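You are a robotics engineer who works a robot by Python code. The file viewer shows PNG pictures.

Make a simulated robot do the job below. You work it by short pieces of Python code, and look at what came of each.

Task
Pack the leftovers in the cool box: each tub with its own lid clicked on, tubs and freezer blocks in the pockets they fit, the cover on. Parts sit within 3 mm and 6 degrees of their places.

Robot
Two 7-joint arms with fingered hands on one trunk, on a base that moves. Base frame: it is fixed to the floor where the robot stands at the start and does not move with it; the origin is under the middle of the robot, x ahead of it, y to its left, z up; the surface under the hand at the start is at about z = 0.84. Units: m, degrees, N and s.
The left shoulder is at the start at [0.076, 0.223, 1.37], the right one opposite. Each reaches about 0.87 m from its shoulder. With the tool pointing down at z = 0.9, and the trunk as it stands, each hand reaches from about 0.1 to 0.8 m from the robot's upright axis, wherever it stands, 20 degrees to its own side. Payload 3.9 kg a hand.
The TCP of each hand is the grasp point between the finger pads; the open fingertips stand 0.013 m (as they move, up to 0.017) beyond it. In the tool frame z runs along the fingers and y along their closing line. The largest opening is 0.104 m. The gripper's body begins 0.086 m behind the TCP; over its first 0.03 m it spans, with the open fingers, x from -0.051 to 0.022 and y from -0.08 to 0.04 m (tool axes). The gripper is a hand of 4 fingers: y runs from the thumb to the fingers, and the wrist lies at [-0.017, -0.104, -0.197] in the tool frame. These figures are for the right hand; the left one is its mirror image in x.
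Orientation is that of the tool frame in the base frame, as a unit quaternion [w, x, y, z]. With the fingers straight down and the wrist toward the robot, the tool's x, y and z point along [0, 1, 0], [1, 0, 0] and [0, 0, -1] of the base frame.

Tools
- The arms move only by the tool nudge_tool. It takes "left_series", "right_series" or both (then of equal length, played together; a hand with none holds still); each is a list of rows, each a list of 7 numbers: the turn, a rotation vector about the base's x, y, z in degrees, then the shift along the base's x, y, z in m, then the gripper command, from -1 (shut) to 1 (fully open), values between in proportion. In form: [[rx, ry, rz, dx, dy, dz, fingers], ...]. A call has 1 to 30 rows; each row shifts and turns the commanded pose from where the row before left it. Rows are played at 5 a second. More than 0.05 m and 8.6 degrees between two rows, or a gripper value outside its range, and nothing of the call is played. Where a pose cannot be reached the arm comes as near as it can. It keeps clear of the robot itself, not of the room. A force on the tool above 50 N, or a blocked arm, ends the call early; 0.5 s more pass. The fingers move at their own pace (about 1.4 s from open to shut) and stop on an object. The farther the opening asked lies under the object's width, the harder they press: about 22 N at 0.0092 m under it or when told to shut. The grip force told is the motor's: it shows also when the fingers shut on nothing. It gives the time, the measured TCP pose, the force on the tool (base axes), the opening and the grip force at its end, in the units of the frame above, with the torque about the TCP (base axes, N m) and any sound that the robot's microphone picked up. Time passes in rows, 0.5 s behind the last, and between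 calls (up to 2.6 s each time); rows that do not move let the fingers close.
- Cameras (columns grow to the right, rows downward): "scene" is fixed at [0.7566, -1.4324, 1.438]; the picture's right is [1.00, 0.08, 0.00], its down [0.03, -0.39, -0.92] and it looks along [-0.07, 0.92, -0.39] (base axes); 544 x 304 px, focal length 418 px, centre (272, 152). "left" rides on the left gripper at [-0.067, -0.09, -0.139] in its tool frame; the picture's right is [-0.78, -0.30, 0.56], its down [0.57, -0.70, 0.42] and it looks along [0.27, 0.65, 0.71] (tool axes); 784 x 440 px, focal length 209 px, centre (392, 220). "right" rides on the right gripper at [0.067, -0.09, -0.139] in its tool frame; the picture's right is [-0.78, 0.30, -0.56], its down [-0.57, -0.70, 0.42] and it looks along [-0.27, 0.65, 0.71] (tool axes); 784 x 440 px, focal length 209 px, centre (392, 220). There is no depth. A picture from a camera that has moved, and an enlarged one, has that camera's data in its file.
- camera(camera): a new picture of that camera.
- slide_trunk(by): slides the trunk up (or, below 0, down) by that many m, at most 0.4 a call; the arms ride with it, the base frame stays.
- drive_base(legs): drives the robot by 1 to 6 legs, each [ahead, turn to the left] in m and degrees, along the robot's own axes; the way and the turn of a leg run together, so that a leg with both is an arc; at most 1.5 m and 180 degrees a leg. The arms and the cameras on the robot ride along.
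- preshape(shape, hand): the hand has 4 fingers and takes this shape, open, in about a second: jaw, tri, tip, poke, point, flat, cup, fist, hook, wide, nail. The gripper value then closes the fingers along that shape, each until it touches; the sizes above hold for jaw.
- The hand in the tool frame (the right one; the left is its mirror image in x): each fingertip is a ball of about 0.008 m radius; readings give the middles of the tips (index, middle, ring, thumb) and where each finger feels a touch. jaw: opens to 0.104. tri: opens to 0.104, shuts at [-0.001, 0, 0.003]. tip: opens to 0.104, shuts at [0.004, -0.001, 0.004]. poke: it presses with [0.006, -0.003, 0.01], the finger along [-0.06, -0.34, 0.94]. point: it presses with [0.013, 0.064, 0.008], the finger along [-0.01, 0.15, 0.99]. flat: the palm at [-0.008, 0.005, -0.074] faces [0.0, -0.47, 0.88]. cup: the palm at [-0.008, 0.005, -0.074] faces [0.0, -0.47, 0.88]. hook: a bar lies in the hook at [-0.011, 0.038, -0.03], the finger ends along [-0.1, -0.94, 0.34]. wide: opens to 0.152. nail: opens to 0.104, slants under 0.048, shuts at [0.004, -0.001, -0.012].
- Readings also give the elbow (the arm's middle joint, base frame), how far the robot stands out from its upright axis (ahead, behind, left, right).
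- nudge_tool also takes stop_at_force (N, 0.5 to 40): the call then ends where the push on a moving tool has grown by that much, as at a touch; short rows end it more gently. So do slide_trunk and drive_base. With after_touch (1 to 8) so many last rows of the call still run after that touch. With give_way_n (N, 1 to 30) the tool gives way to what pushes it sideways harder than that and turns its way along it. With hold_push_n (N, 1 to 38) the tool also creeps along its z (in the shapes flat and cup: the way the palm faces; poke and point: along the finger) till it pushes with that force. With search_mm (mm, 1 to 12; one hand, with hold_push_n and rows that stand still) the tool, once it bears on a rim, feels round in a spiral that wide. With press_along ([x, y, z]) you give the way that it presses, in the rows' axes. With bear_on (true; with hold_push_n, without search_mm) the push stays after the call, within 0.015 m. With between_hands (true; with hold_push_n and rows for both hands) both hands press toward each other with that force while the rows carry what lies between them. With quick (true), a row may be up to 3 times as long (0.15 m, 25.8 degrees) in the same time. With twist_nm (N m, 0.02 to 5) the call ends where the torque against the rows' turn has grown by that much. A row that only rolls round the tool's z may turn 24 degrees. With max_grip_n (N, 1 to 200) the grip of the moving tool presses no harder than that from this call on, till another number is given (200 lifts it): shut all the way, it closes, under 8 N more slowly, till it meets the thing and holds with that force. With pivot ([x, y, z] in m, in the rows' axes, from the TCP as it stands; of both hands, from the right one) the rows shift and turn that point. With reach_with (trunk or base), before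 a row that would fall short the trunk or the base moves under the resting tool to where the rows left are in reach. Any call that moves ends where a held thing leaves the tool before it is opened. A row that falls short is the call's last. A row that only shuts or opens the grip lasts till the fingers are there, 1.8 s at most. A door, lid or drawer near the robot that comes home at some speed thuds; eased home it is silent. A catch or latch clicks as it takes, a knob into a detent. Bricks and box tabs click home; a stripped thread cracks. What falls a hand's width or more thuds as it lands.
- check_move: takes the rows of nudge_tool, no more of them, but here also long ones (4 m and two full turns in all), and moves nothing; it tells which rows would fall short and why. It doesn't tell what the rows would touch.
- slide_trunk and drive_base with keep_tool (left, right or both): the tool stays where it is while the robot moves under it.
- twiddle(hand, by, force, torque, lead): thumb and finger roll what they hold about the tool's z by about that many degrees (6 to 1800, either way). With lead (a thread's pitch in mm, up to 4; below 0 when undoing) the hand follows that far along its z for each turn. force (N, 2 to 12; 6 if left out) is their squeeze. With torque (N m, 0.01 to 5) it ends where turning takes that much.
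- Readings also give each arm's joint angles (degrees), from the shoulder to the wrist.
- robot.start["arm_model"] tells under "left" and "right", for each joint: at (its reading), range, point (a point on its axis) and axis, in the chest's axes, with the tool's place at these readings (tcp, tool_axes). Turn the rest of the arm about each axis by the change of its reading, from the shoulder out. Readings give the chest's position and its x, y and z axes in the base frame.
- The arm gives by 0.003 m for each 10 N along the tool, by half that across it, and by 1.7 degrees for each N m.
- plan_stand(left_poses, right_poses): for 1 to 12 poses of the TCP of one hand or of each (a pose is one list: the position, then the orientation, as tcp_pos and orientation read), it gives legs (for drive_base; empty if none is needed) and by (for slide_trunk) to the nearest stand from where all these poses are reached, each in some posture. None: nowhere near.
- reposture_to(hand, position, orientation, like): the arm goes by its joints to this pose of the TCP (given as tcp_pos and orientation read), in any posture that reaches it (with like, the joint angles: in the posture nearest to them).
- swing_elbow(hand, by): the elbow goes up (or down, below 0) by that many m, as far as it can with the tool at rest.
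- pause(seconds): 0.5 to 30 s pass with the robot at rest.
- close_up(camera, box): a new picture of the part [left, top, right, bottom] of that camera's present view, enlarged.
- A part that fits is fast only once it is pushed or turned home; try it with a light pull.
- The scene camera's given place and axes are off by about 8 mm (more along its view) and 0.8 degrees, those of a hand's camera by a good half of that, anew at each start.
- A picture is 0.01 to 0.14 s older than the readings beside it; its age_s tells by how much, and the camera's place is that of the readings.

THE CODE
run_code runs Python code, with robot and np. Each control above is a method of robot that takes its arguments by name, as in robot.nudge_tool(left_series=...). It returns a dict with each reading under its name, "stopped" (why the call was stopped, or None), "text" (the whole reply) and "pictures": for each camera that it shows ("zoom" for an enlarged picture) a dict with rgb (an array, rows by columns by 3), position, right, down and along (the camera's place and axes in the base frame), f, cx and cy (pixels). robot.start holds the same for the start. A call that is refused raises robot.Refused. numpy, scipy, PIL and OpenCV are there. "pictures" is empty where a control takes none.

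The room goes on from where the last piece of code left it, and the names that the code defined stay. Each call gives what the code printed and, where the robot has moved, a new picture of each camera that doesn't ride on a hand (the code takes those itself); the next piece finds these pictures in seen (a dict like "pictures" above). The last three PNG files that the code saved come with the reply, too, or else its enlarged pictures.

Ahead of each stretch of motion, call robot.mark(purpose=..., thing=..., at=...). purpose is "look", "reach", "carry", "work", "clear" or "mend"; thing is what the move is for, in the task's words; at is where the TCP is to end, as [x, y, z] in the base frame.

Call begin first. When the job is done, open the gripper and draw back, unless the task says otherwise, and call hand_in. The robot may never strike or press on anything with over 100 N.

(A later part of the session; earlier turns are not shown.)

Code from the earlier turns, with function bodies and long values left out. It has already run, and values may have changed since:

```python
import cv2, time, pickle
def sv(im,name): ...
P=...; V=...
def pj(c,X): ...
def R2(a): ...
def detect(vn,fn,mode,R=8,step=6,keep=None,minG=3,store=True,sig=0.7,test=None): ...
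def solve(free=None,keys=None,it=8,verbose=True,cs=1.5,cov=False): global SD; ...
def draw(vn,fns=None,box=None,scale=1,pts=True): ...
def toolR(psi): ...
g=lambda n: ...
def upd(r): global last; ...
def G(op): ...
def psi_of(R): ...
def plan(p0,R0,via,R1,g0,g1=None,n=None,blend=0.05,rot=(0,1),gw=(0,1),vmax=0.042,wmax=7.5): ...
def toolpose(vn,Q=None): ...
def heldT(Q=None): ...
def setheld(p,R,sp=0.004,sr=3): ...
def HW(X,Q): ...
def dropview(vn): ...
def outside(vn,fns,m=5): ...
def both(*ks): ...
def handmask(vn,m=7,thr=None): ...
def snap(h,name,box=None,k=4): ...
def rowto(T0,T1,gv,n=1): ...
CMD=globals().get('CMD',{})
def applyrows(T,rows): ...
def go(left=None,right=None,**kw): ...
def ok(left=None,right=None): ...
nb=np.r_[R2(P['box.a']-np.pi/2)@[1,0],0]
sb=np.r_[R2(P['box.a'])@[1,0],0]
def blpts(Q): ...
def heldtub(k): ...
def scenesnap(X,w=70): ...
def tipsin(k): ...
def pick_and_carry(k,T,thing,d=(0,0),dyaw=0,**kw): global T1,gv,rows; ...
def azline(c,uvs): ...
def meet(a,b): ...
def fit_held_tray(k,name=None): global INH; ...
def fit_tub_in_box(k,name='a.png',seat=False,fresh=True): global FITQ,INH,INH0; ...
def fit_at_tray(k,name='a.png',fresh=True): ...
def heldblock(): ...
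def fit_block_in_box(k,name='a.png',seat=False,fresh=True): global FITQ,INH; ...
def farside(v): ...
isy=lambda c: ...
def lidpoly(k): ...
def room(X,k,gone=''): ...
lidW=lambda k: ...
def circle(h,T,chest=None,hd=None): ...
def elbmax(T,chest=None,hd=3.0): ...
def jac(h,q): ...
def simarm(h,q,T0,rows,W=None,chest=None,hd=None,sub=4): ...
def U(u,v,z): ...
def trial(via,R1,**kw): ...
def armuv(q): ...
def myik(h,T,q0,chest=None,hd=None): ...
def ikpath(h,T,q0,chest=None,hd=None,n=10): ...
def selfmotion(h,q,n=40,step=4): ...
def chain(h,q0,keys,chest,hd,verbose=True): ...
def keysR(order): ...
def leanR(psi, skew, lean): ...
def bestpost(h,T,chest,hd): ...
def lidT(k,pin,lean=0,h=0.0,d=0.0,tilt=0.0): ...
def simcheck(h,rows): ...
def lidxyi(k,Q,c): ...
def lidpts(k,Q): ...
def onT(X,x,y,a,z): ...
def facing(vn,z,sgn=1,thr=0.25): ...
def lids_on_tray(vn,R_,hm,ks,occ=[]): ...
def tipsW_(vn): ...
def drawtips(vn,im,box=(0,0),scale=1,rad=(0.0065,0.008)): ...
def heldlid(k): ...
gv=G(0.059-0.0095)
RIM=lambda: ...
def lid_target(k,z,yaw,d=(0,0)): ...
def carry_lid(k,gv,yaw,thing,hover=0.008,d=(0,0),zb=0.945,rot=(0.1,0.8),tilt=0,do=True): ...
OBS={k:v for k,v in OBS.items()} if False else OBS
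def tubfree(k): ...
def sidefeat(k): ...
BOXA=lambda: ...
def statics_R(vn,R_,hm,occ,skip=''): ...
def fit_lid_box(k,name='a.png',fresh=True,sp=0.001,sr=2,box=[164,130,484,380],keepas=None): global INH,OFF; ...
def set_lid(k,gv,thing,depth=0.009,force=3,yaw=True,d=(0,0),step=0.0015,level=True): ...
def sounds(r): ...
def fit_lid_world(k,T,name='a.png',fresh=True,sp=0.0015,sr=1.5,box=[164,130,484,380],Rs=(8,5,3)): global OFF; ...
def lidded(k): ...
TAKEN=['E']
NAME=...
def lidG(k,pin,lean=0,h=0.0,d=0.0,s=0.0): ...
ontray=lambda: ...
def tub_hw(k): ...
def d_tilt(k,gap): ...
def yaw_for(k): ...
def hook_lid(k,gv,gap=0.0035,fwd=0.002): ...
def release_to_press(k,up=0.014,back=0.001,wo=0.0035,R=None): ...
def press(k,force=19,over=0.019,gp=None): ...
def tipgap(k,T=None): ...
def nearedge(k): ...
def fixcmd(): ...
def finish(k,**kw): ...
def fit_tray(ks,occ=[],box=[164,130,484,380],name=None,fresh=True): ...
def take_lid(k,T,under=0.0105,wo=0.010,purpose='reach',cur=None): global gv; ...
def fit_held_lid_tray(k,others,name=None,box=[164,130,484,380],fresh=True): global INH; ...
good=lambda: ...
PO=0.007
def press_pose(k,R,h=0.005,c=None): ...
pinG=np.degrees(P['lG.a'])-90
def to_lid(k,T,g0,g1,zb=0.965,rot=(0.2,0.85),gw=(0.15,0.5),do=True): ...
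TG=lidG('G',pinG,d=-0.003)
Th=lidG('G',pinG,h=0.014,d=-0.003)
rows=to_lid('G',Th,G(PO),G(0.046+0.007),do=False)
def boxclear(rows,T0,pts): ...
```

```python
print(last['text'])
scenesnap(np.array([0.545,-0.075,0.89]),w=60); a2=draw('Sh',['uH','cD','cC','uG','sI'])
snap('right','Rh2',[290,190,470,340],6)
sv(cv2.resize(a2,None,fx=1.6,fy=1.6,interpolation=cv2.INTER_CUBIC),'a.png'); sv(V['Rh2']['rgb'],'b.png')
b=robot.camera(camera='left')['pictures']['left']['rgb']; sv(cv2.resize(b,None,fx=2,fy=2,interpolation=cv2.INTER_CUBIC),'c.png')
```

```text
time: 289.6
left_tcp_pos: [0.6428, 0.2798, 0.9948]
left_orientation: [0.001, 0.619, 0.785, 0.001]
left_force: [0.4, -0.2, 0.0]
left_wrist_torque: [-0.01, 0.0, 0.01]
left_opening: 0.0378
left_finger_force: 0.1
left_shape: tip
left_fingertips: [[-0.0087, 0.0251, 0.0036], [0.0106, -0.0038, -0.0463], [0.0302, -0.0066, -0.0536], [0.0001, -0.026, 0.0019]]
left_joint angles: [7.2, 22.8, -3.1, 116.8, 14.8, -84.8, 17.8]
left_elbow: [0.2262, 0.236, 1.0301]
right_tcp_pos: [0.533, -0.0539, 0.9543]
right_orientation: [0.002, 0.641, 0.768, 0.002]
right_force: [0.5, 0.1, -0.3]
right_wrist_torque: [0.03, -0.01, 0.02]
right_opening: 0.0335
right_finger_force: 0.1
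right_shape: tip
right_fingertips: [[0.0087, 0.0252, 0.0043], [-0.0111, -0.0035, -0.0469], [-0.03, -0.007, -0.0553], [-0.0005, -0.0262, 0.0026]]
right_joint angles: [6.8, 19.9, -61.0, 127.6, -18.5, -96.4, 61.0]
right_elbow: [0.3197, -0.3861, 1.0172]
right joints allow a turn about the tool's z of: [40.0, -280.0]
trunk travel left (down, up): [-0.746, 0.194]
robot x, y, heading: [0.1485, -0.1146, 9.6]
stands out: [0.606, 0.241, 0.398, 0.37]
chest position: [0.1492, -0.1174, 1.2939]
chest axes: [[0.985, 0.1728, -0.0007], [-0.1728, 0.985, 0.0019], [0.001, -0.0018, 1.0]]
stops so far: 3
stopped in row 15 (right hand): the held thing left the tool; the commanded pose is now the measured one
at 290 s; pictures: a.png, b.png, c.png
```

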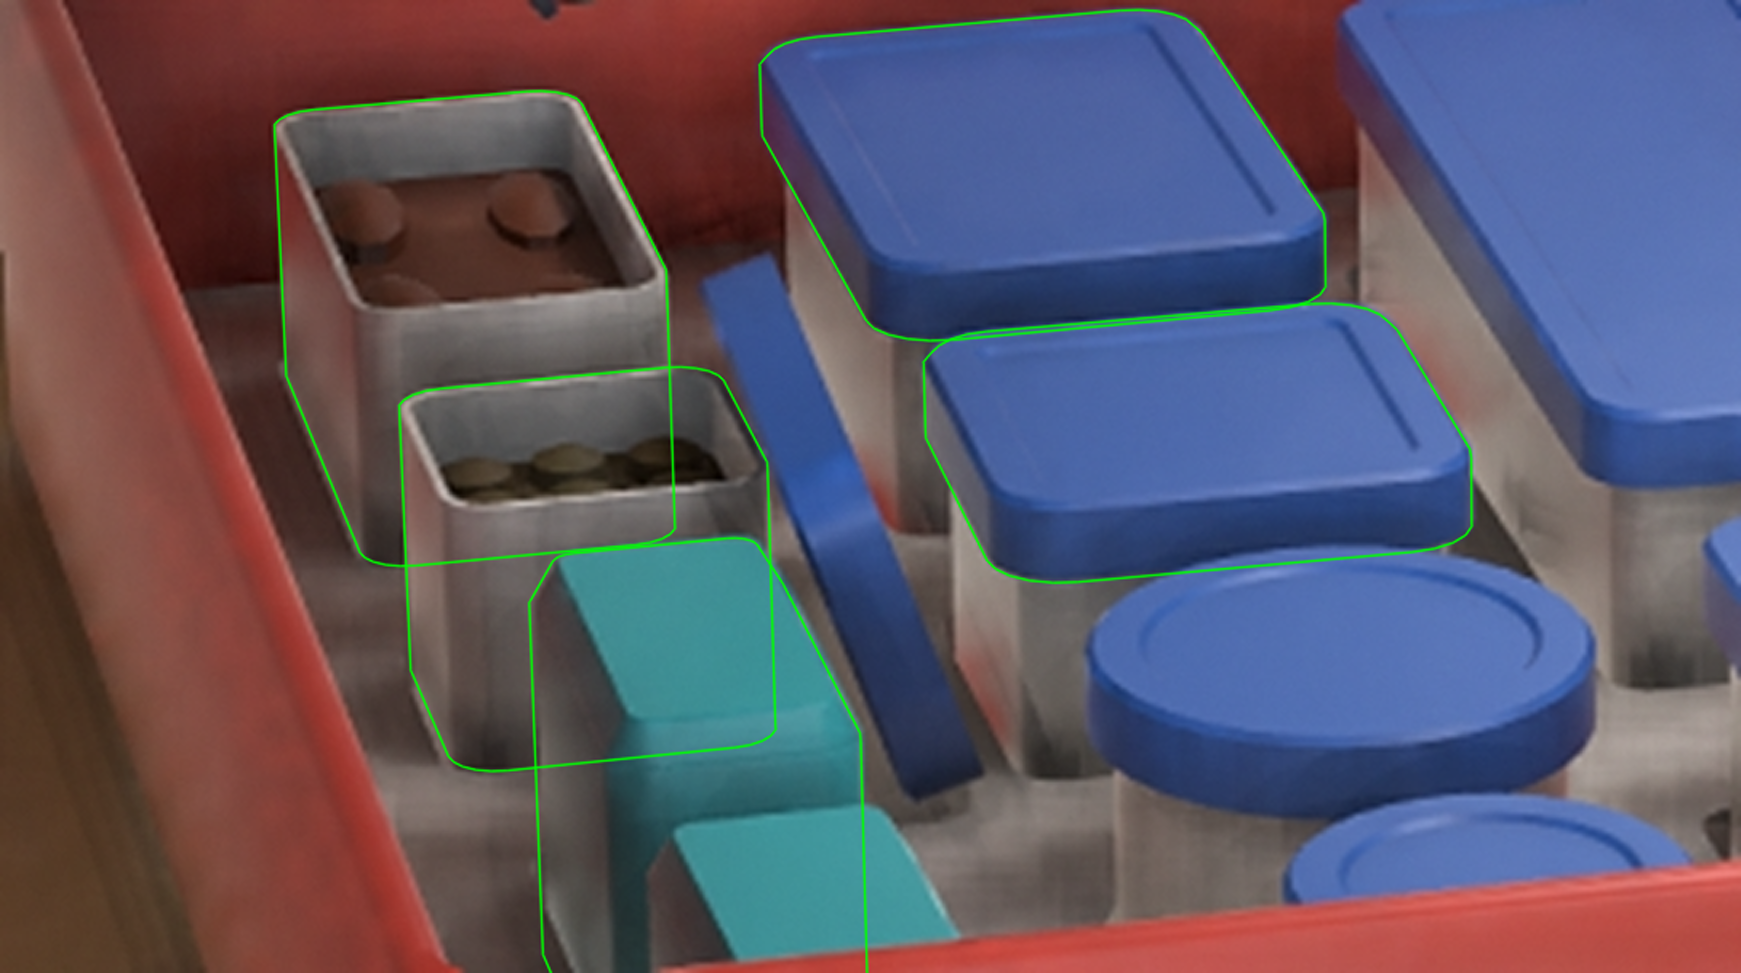

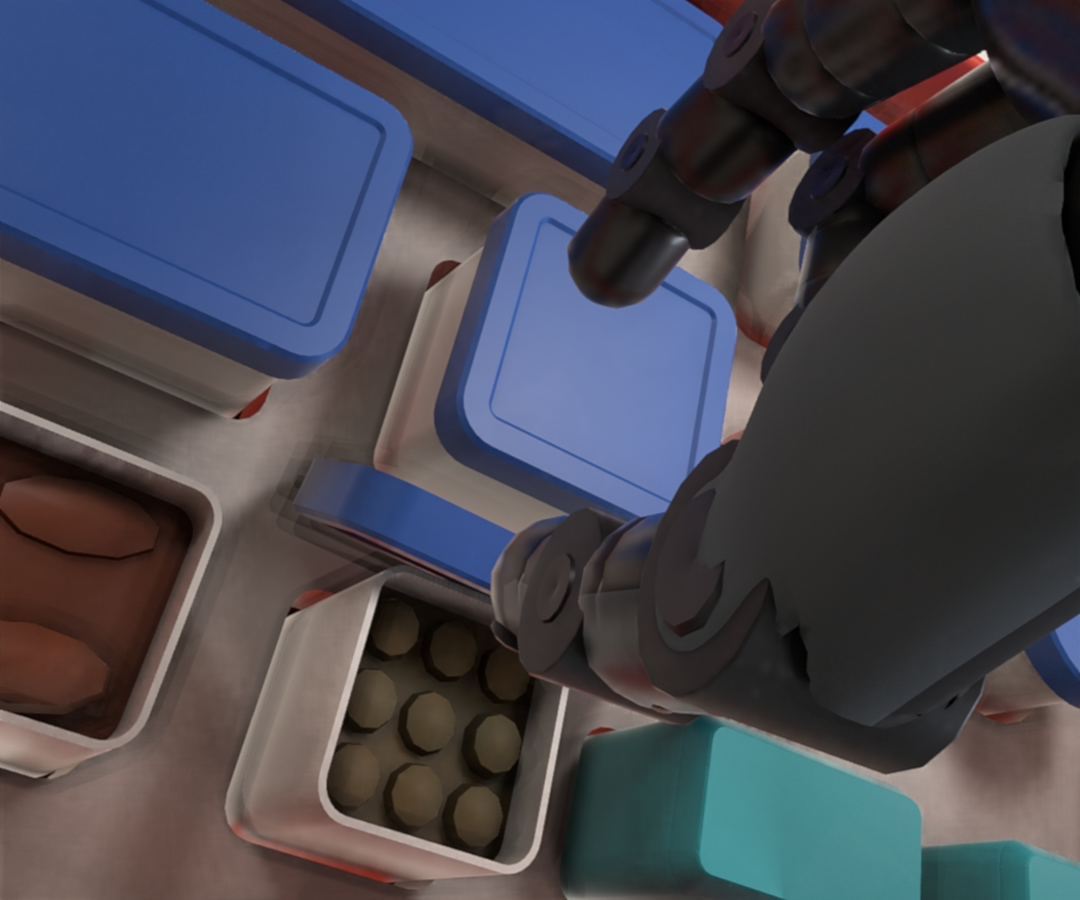

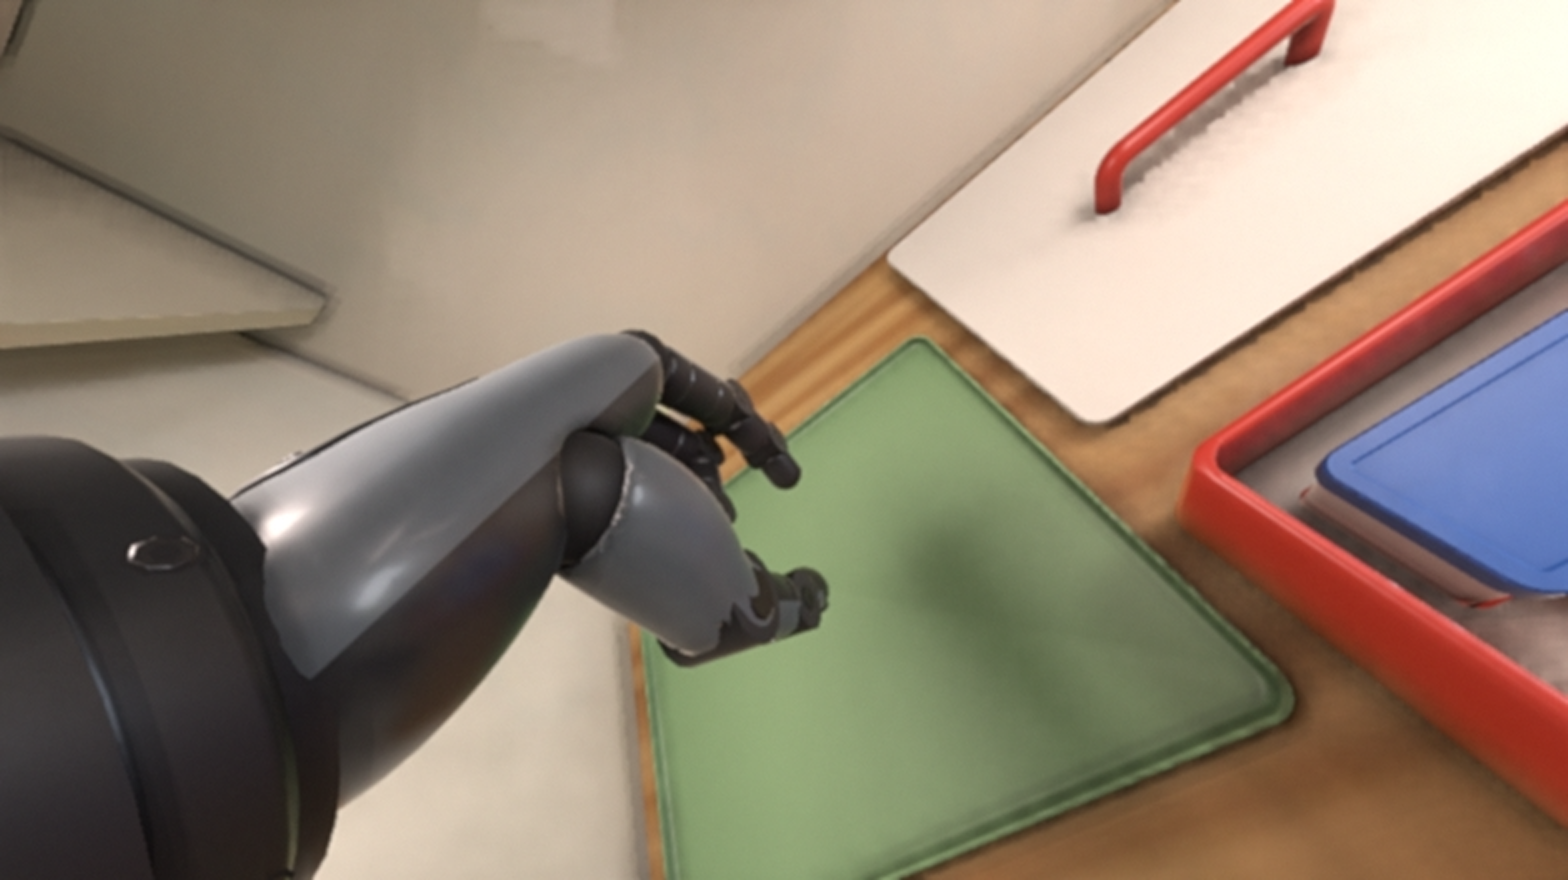

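```python
TAKEN=[t for t in TAKEN]; heldlid('G')
def dsz(X): X=np.atleast_2d(X); return np.c_[(X[:,:2]-g('box'))@R2(BOXA()),X[:,2]]
def B3(d,s,z): return np.r_[g('box')+R2(BOXA())@np.array([d,s]),z]
ez=np.array([0,0,1.0])
def leanlid(al,flip=False):
    n=np.cos(al)*nb+np.sin(al)*ez
    if flip: n=-n
    return np.c_[sb,np.cross(n,sb),n]
snap('right','Rh',[164,130,484,380]); hm=handmask('Rh')
res={}
for flip in(False,True):
    dropview('Rh'); dropview('Sh'); R0=leanlid(np.radians(20),flip); p0=B3(-0.049,0.02,0.8827)-(R0[:,2]*0.0102 if flip else 0)
    setheld(p0,R0,0.006,5); print(np.abs(heldT()[1]-R0).max())
    for R_ in(12,5,3):
        statics_R('Rh',R_,hm,['hs'],skip=''); solve(free=lambda q:q.startswith('Rh'),cs=R_/2.5,verbose=False)
    ocS=outside('Sh',['uH','sI','cD'],4); ocR=outside('Rh',['uH'],4)
    for R_ in(30,16,8,4):
        detect('Rh','hs','blue',R=min(R_,16),step=4,keep=both(hm,ocR),sig=1.0); detect('Sh','hs','blue',R=R_,step=5,keep=ocS,sig=1.5)
        solve(free=lambda q:q.startswith('h.'),cs=R_/3,verbose=R_==4)
    p,R=heldT(); print('flip',flip,dsz(p).round(4),'normal',(R[:,2]@np.c_[nb,sb,ez]).round(3),'long',(R[:,0]@np.c_[nb,sb,ez]).round(3),'lowest',HW(lidpts('G',P),P)[:,2].min(),'highest',HW(lidpts('G',P),P)[:,2].max())
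    res[flip]=(p,R)
    a=draw('Rh',['hs','ht','hb'],box=[640,470,960,740],scale=2.5); a2=draw('Sh',['hs','ht'],box=[400,120,720,540],scale=2.5); sv(np.vstack([a,a2]),'ab'[flip]+'.png')
```

```text
1.1102230246251565e-16
{'Rh': (51, 0.26), 'Sh': (119, 1.01)}
flip False [[-0.0492  0.0197  0.8832]] normal [ 0.938 -0.032  0.346] long [0.034 0.999 0.001] lowest 0.8615790701291712 highest 0.9078734378818686
4.440892098500626e-16
{'Rh': (53, 0.48), 'Sh': (119, 1.76)}
flip True [[-0.04    0.0168  0.8878]] normal [-0.934  0.033 -0.355] long [ 0.036  0.999 -0.002] lowest 0.8630395680519978 highest 0.9093080653593814
at 290 s; pictures: a.png, b.png
```

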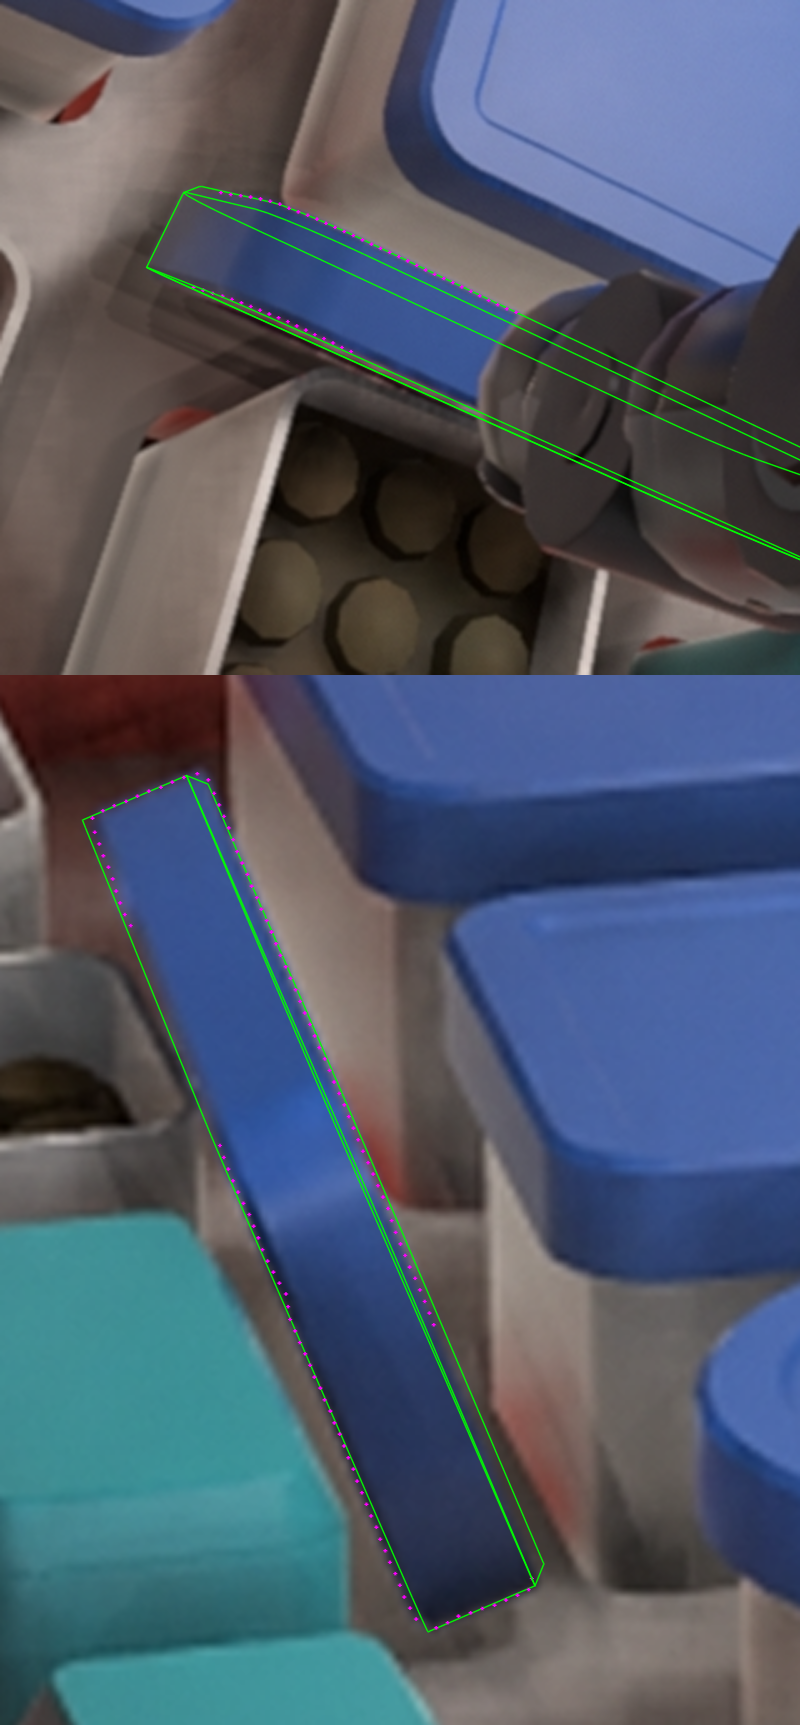

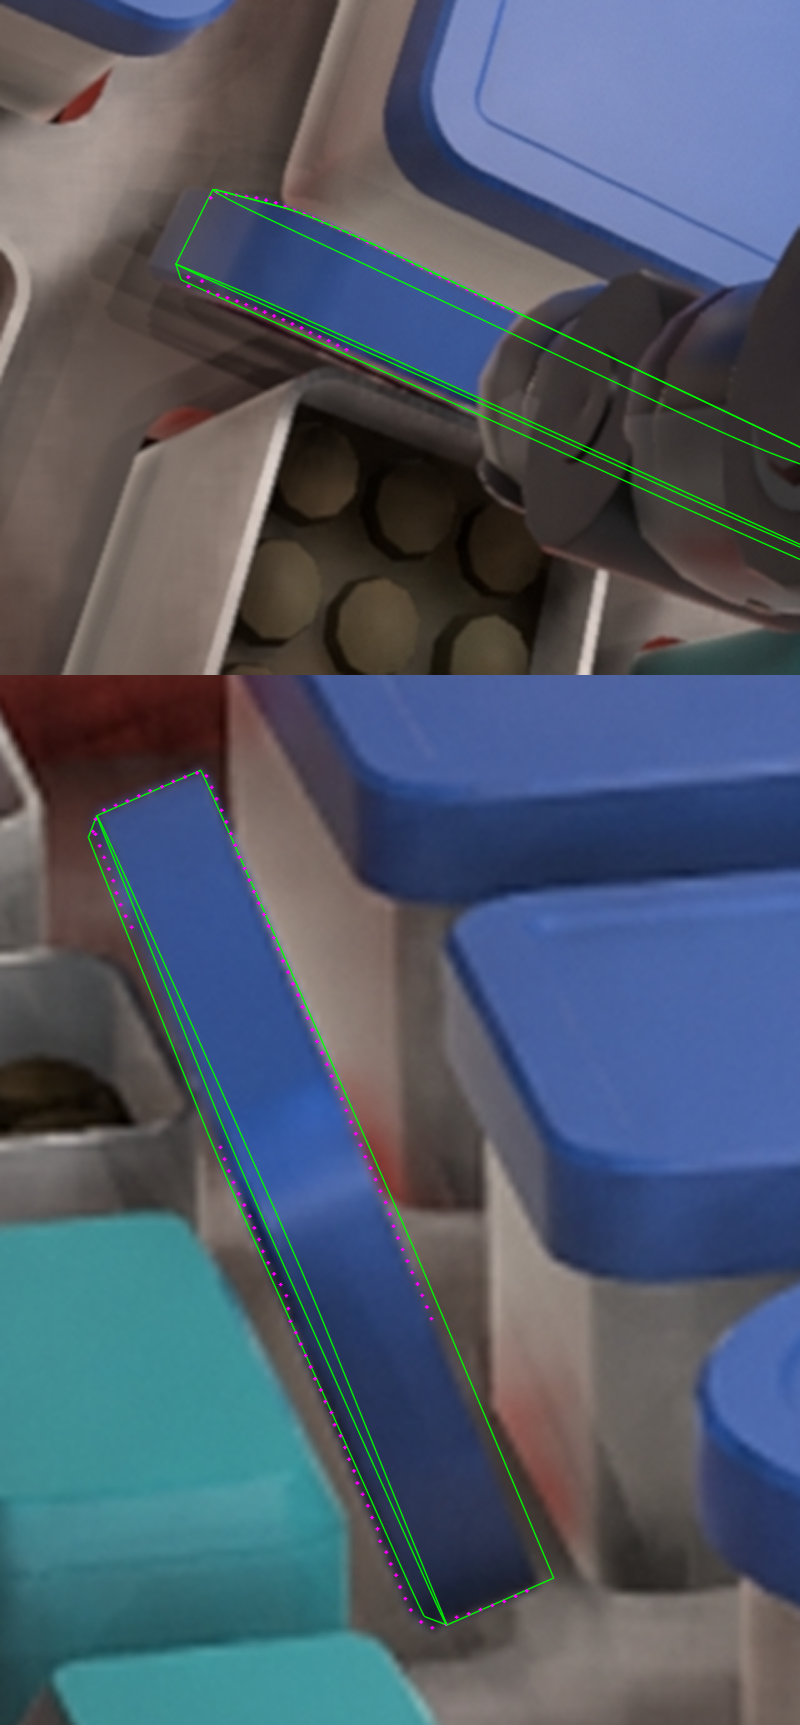

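```python
def enh(im,sc,gm=0.6): return cv2.resize((255*(im/255.0)**gm).astype(np.uint8),None,fx=sc,fy=sc,interpolation=cv2.INTER_CUBIC)
acc=[robot.close_up(camera='right',box=[330,258,385,295])['pictures']['zoom']['rgb'].astype(float) for i in range(4)]
a=np.mean(acc,0); print(a.shape); sv(enh(a,2),'a.png')
c=robot.camera(camera='scene')['pictures']['scene']; u=pj(dict(c),res[False][0]); print(u)
acc=[robot.close_up(camera='scene',box=[u[0]-22,u[1]-14,u[0]+22,u[1]+11])['pictures']['zoom']['rgb'].astype(float) for i in range(4)]
b=np.mean(acc,0); print(b.shape); sv(enh(b[:,150:400],4.5,0.7),'b.png')
```

```text
(440, 784, 3)
Traceback (most recent call last):
  File "code136", line 5, in <module>
    c=robot.camera(camera='scene')['pictures']['scene']; u=pj(dict(c),res[False][0]); print(u)
                                                           ~~^^^^^^^^^^^^^^^^^^^^^^^
KeyError: 'R'
at 290 s; pictures: a.png
```

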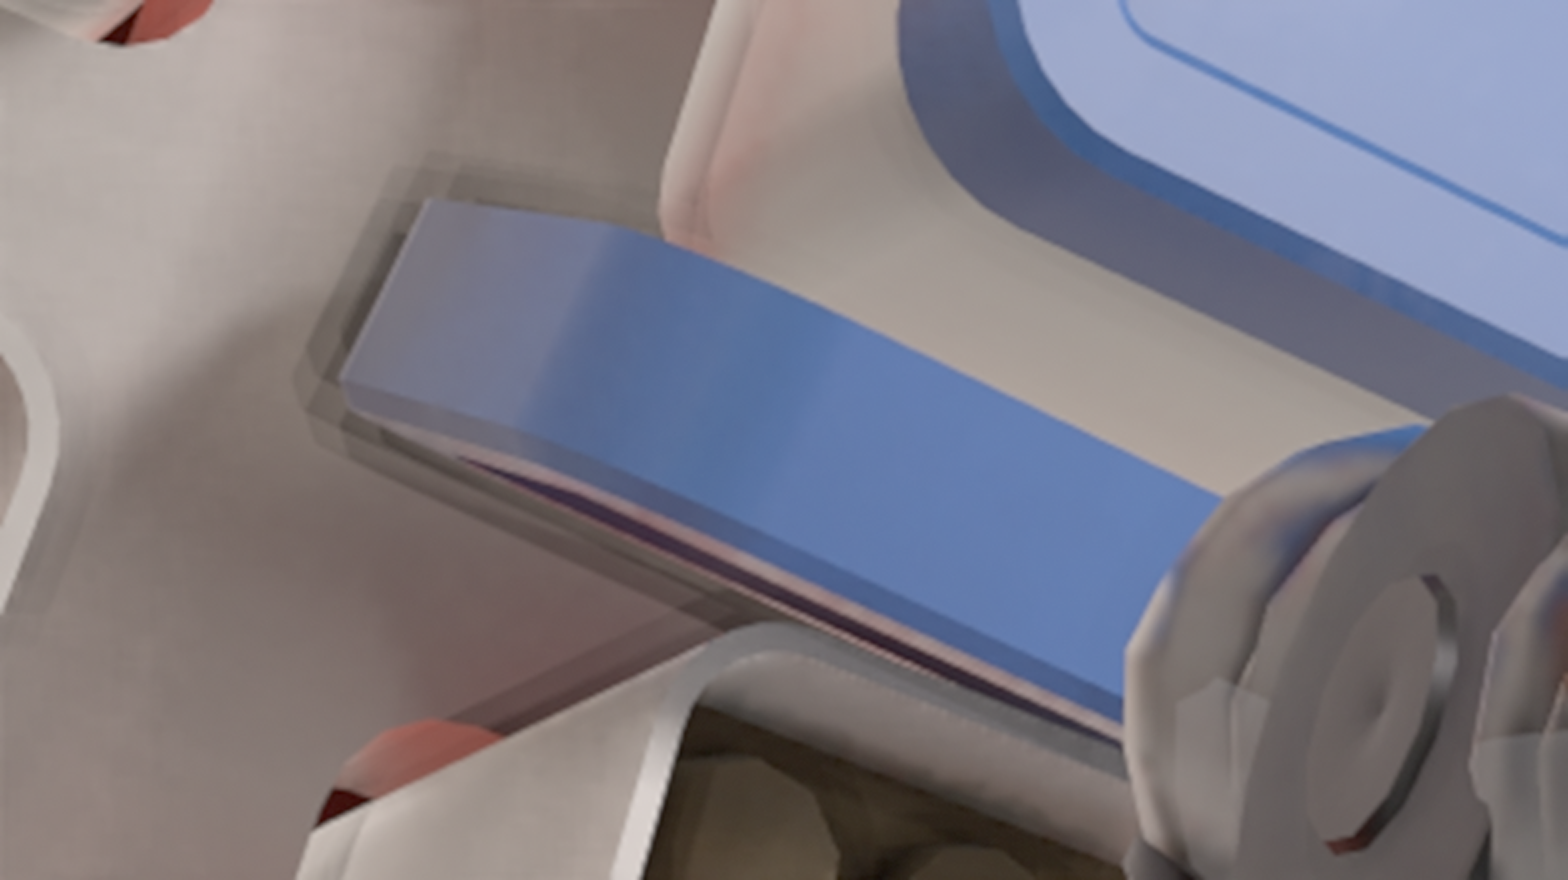

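```python
dropview('Rh'); dropview('Sh')
R0=res[True][1]; setheld(res[True][0]+sb*0.003-ez*0.001,R0,0.002,2)
for R_ in(6,3):
    statics_R('Rh',R_,hm,['hs'],skip=''); solve(free=lambda q:q.startswith('Rh'),cs=R_/2.5,verbose=False)
for R_ in(8,5,3):
    detect('Rh','hs','any',R=R_,step=4,keep=both(hm,ocR,lambda p,n:n[:,1]<0.3),sig=1.0,minG=1.5); detect('Sh','hs','any',R=R_,step=5,keep=ocS,sig=1.5,minG=2)
    solve(free=lambda q:q.startswith('h.'),cs=R_/3,verbose=R_==3)
p,R=heldT(); FALL=(p,R); X=HW(lidpts('G',P),P); print(dsz(p).round(4),'normal',(R[:,2]@np.c_[nb,sb,ez]).round(3),'long',(R[:,0]@np.c_[nb,sb,ez]).round(3),dsz(X).min(0).round(4),dsz(X).max(0).round(4))
a=draw('Rh',['hs'],box=[640,470,960,740],scale=2.5); a2=draw('Sh',['hs'],box=[400,120,720,540],scale=2.5); sv(np.vstack([a,a2]),'a.png'); dropview('Sh')
def endT(T,w=0.003,t=0.004,h=0):
    p,R=T; upv=R[:,1]*np.sign(R[2,1]); c=p+upv*w+R[:,2]*t+ez*h; ax=R[:,0]*np.sign(R[:,0]@sb)
    Rt=toolR(np.degrees(np.arctan2(ax[1],ax[0]))-7); return c-Rt@np.array([0.0057,-0.0012,0.003]),Rt
TE=endT(FALL); print(TE[0],psi_of(TE[1]))
ch=np.array(last['chest position'])
keys=[('hover',endT(FALL,h=0.035)),('grasp',TE),('lift',endT(FALL,h=0.08))]
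for ps in(60,40,20):
    print(ps); chain('right',last['right_joint angles'],keys+[('tray',(np.array([0.72,-0.44,0.875]),leanR(ps,7,50))),('flat',(np.array([0.72,-0.44,0.857]),toolR(ps))),('G',(np.r_[g('tG'),0.9],toolR(102)))],ch,9.8)
```

```text
{'Rh': (44, 0.15), 'Sh': (135, 0.57)}
[[-0.04    0.0196  0.8864]] normal [-0.944  0.031 -0.329] long [0.032 0.999 0.001] [-0.0577 -0.021   0.8618] [-0.0314  0.0604  0.9082]
[ 0.5462 -0.073   0.8909] 100.17111765087864
60
hover [ 28.  50. -54. 126.  66. -60. -25.] elbow [ 0.28 -0.59  1.13] margin 10.0 j 4 err 0.000
grasp [ 27.  48. -56. 122.  64. -57. -28.] elbow [ 0.28 -0.58  1.12] margin 18.0 j 4 err 0.000
lift [ 31.  52. -50. 130.  70. -64. -21.] elbow [ 0.29 -0.6   1.14] margin 14.0 j 4 err 0.000
tray [  68.   40.  -16.  -24.   91. -104.  -79.] elbow [ 0.43 -0.53  1.27] margin -26.0 j 4 err 0.075
flat [  82.   35.  -13.  -48.   86.  -64. -125.] elbow [ 0.45 -0.49  1.33] margin -50.0 j 4 err 0.000
G [ 123.  -14.   23.  -82.   92.  -38. -135.] elbow [ 0.39 -0.22  1.44] margin -88.0 j 4 err 0.000
40
hover [ 28.  50. -54. 126.  66. -60. -25.] elbow [ 0.28 -0.59  1.13] margin 10.0 j 4 err 0.000
grasp [ 27.  48. -56. 122.  64. -57. -28.] elbow [ 0.28 -0.58  1.12] margin 18.0 j 4 err 0.000
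lift [ 31.  52. -50. 130.  70. -64. -21.] elbow [ 0.29 -0.6   1.14] margin 14.0 j 4 err 0.000
tray [  74.   21.   31.  -44.   38. -113.  -75.] elbow [ 0.45 -0.46  1.26] margin -46.0 j 4 err 0.342
flat [  85.   56.   25.  -60.   52.  -34. -112.] elbow [ 0.38 -0.58  1.37] margin -62.0 j 4 err 0.000
G [ 111.    7.   45.  -85.   52.  -16. -121.] elbow [ 0.45 -0.34  1.43] margin -92.0 j 4 err 0.000
20
hover [ 28.  50. -54. 126.  66. -60. -25.] elbow [ 0.28 -0.59  1.13] margin 10.0 j 4 err 0.000
grasp [ 27.  48. -56. 122.  64. -57. -28.] elbow [ 0.28 -0.58  1.12] margin 18.0 j 4 err 0.000
lift [ 31.  52. -50. 130.  70. -64. -21.] elbow [ 0.29 -0.6   1.14] margin 14.0 j 4 err 0.000
tray [ 16.  59. -19.  59. 123. -69. -27.] elbow [ 0.23 -0.63  1.15] margin 15.0 j 4 err 0.000
flat [ -1.  74. -32. 104.  47. -29.  26.] elbow [ 0.15 -0.66  1.2 ] margin 40.0 j 4 err 0.000
G [ 34.  40. -69. 124.  51. -56. -11.] elbow [ 0.32 -0.55  1.11] margin 14.0 j 4 err 0.000
at 290 s; pictures: a.png
```

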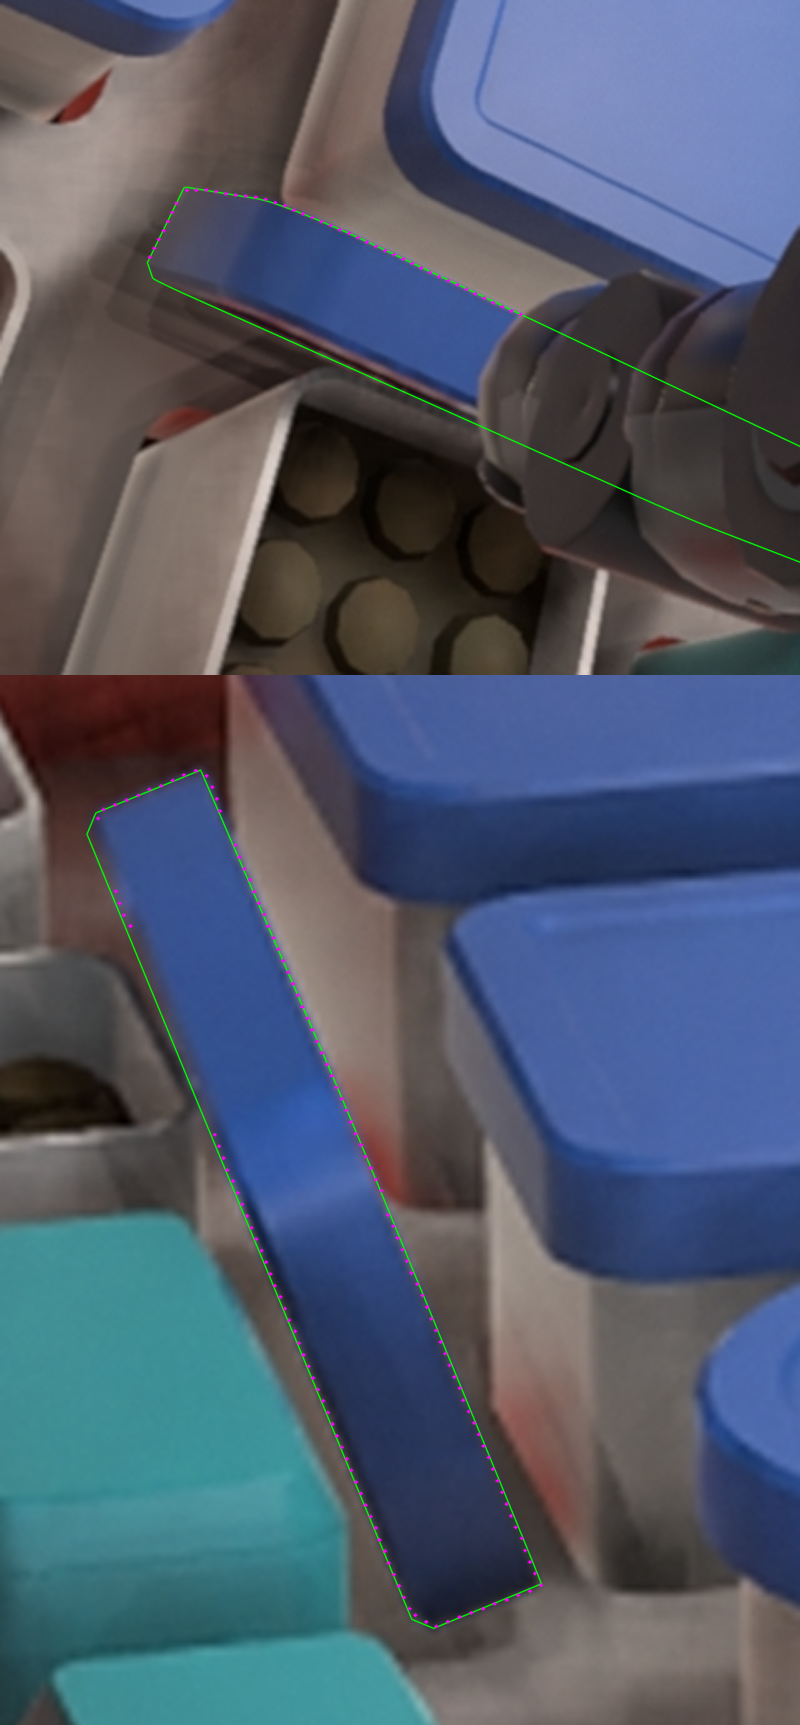

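```python
Th=endT(FALL,h=0.031); T0=CMD['right']; g1=G(0.0807+0.010)
rows=plan(*T0,[Th[0]+[0,0,0.028],Th[0]],Th[1],G(0.035),g1,n=14,blend=0.015,rot=(0,0.85),gw=(0.1,0.6)); simcheck('right',rows)
print(np.round(np.array(rows)[:,[2,5,6]],3).T)
if ok(right=rows):
    robot.mark(purpose='mend',thing=NAME['G']+', fallen in the box',at=Th[0].tolist()); go(right=rows); print(last['right_fingertips'])
    snap('right','Rh',[164,130,484,380]); hm=handmask('Rh'); setheld(*FALL,0.001,1)
    for R_ in(14,5,3):
        statics_R('Rh',R_,hm,['hs'],skip=''); solve(free=lambda q:q.startswith('Rh'),cs=R_/2.5,verbose=R_==3)
    print(toolpose('Rh')[0]-CMD['right'][0]); print('tips d,s,z',dsz(tipsW_('Rh'))[[0,3]].round(4))
    sv(drawtips('Rh',draw('Rh',[f for v,f in OBS if v=='Rh']+['hs','hr'])),'a.png')
```

```text
model: elbow u,v,z ranges [ 0.2  -0.59  1.02] [ 0.28 -0.46  1.12] end q [ 27.  49. -53. 126.  66. -61. -26.] margin 9.0 j 4
[[ 1.823  5.469  9.115  9.115  9.115  9.115  9.115  9.115  9.115  9.115  9.115  0.547  0.     0.   ]
 [-0.    -0.    -0.001 -0.001 -0.002 -0.002 -0.003 -0.004 -0.004 -0.004 -0.004 -0.004 -0.002 -0.001]
 [-0.327 -0.327 -0.209 -0.024  0.161  0.345  0.53   0.715  0.744  0.744  0.744  0.744  0.744  0.744]]
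every row is in reach
right fingertips at the last pose, as now bent (base frame): [[0.532, -0.048, 0.919], [0.557, -0.073, 0.97], [0.576, -0.073, 0.978], [0.55, -0.097, 0.92]]
Traceback (most recent call last):
  File "code138", line 6, in <module>
    robot.mark(purpose='mend',thing=NAME['G']+', fallen in the box',at=Th[0].tolist()); go(right=rows); print(last['right_fingertips'])
                                                                                        ~~^^^^^^^^^^^^
Refused: row 3 steps farther than a row can; nothing moved
at 290 s; pictures: scene
```

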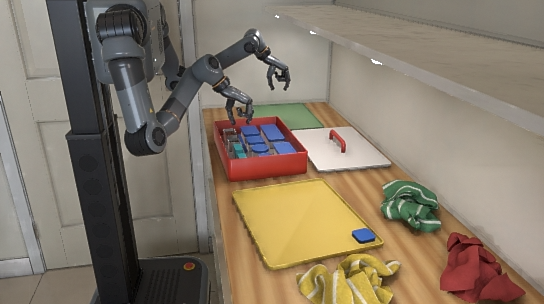

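```python
rows=plan(*T0,[Th[0]+[0,0,0.028],Th[0]],Th[1],G(0.035),g1,n=15,blend=0.015,rot=(0,0.92),gw=(0.1,0.6))
print(np.round(np.array(rows)[:,[2,5]],3).T)
if np.linalg.norm(rows[:,:3],axis=1).max()<8.55 and ok(right=rows):
    robot.mark(purpose='mend',thing=NAME['G']+', fallen in the box',at=Th[0].tolist()); go(right=rows); print(last['right_fingertips'])
    snap('right','Rh',[164,130,484,380]); hm=handmask('Rh'); setheld(*FALL,0.001,1)
    for R_ in(14,5,3):
        statics_R('Rh',R_,hm,['hs'],skip=''); solve(free=lambda q:q.startswith('Rh'),cs=R_/2.5,verbose=R_==3)
    print(toolpose('Rh')[0]-CMD['right'][0]); print('tips d,s,z',dsz(tipsW_('Rh'))[[0,3]].round(4))
    sv(drawtips('Rh',draw('Rh',[f for v,f in OBS if v=='Rh']+['hs','hr'])),'a.png')
```

```text
[[ 1.551  4.652  7.753  7.753  7.753  7.753  7.753  7.753  7.753  7.753  7.753  7.753  6.14   0.     0.   ]
 [-0.    -0.    -0.001 -0.001 -0.001 -0.002 -0.003 -0.003 -0.004 -0.004 -0.004 -0.004 -0.004 -0.002 -0.001]]
every row is in reach
right fingertips at the last pose, as now bent (base frame): [[0.532, -0.048, 0.919], [0.557, -0.073, 0.97], [0.576, -0.072, 0.978], [0.55, -0.096, 0.92]]
right t=292.8 [ 0.5456 -0.0718  0.9228] psi 100.10 tilt [-0.08 -0.35] F [-0.4, 0.2, -0.2] T [0.0, -0.01, -0.02] open 0.09 grip 0.1 elbow uv [ 0.282 -0.589  1.125] q [26.9, 50.0, -52.9, 126.2, 65.6, -60.5, -25.2]
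   > right joints allow a turn about the tool's z of: [140.0, -190.0]
   meas-cmd mm [-0.6  1.2  0.9]
[[0.0117, 0.0526, 0.0038], [-0.0108, -0.0047, -0.0466], [-0.03, -0.007, -0.0541], [-0.0011, -0.0541, 0.0023]]
{'Rh': (409, 0.15)}
[0.0004 0.0022 0.0016]
tips d,s,z [[-0.0412  0.0758  0.9198]
 [-0.0451 -0.0316  0.9212]]
at 293 s; pictures: scene, a.png
```

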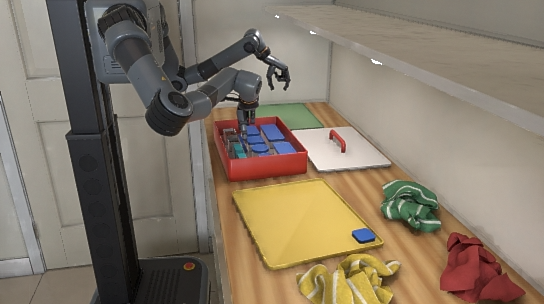

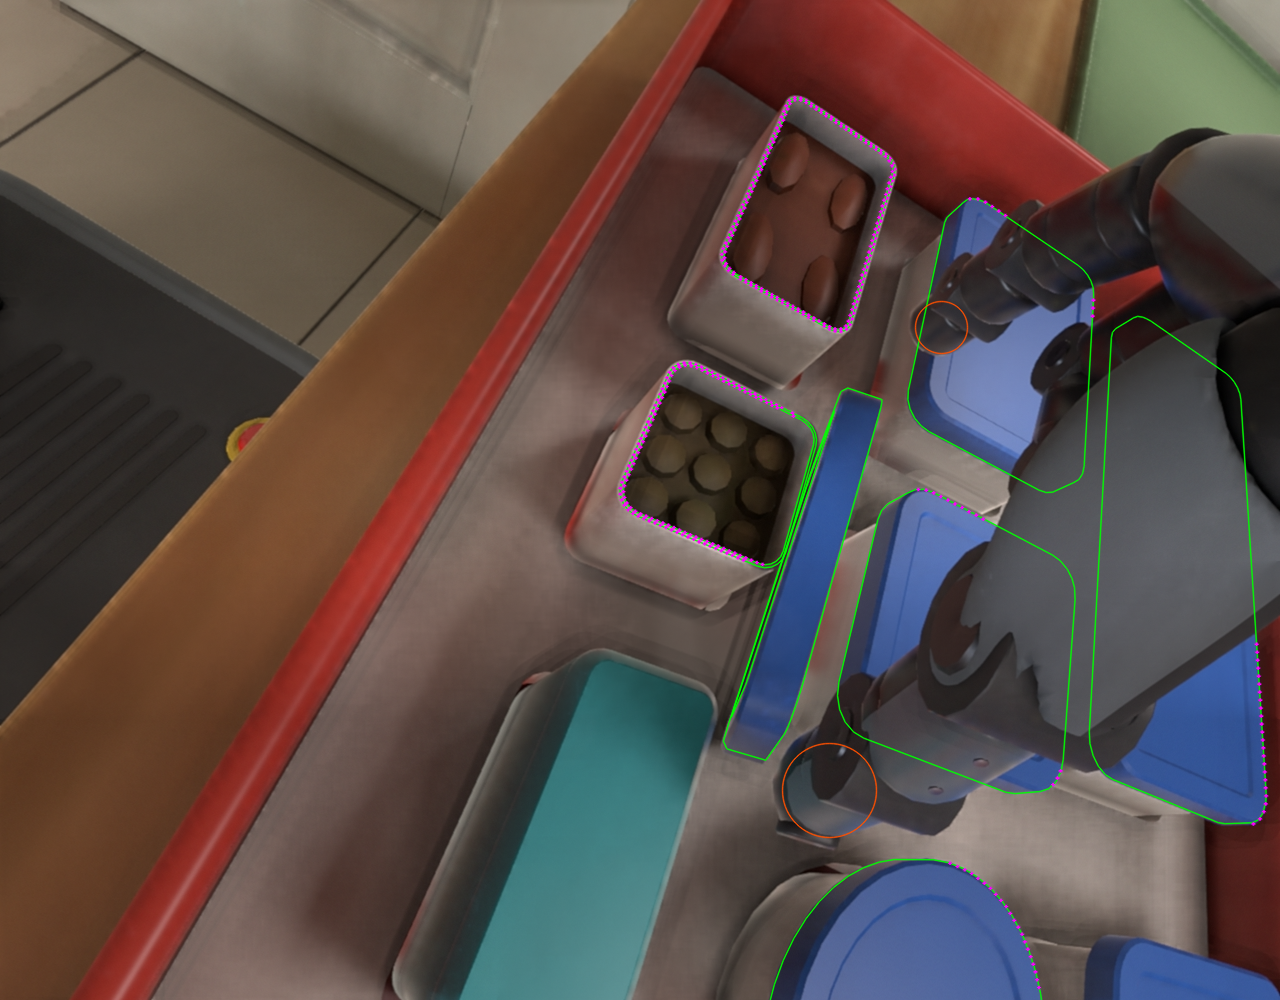

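```python
TE=endT(FALL,w=0.003,t=0.0044); cur=toolpose('Rh'); r0=np.array(rowto(cur,TE,g1,1))[0]; print(r0.round(4))
rows=[np.r_[r0[:5],r0[5]*0.15,g1]]+[[0,0,0,0,0,r0[5]*0.85/6,g1]]*6
robot.mark(purpose='mend',thing=NAME['G']+', fallen in the box',at=TE[0].tolist()); go(right=rows,stop_at_force=3)
def look_box(occ=['hs']):
    snap('right','Rh',[164,130,484,380]); hm=handmask('Rh')
    for R_ in(14,5,3):
        statics_R('Rh',R_,hm,occ,skip=''); solve(free=lambda q:q.startswith('Rh'),cs=R_/2.5,verbose=R_==3)
    print('tool-cmd',toolpose('Rh')[0]-CMD['right'][0]); return hm
hm=look_box(); print('tips in lid frame (long, width, thickness) mm',(((tipsW_('Rh')-FALL[0])@FALL[1])[[0,3]]*1000).round(1))
scenesnap(FALL[0]+[0,0,0.01],w=60)
sv(np.vstack([drawtips('Rh',draw('Rh',['hs']))[200:900,150:1238],draw('Sh',['hs'])]),'a.png')
```

```text
[-0.1347  0.2613  0.0532 -0.0008 -0.0024 -0.0328  0.7442]
right t=294.6 [ 0.5438 -0.0738  0.8907] psi 100.10 tilt [-0.02  0.23] F [0.1, 0.5, -0.6] T [0.0, 0.03, 0.02] open 0.09 grip 0.0 elbow uv [ 0.275 -0.583  1.12 ] q [25.3, 48.7, -55.0, 122.6, 64.2, -57.9, -27.9]
   > right joints allow a turn about the tool's z of: [140.0, -190.0]
   meas-cmd mm [-1.6  1.5  1.5]
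{'Rh': (384, 0.13)}
tool-cmd [-0.0005  0.0019  0.0022]
tips in lid frame (long, width, thickness) mm [[ 54.1  -2.9   4.7]
 [-53.3  -4.5   4.7]]
at 295 s; pictures: scene, a.png
```

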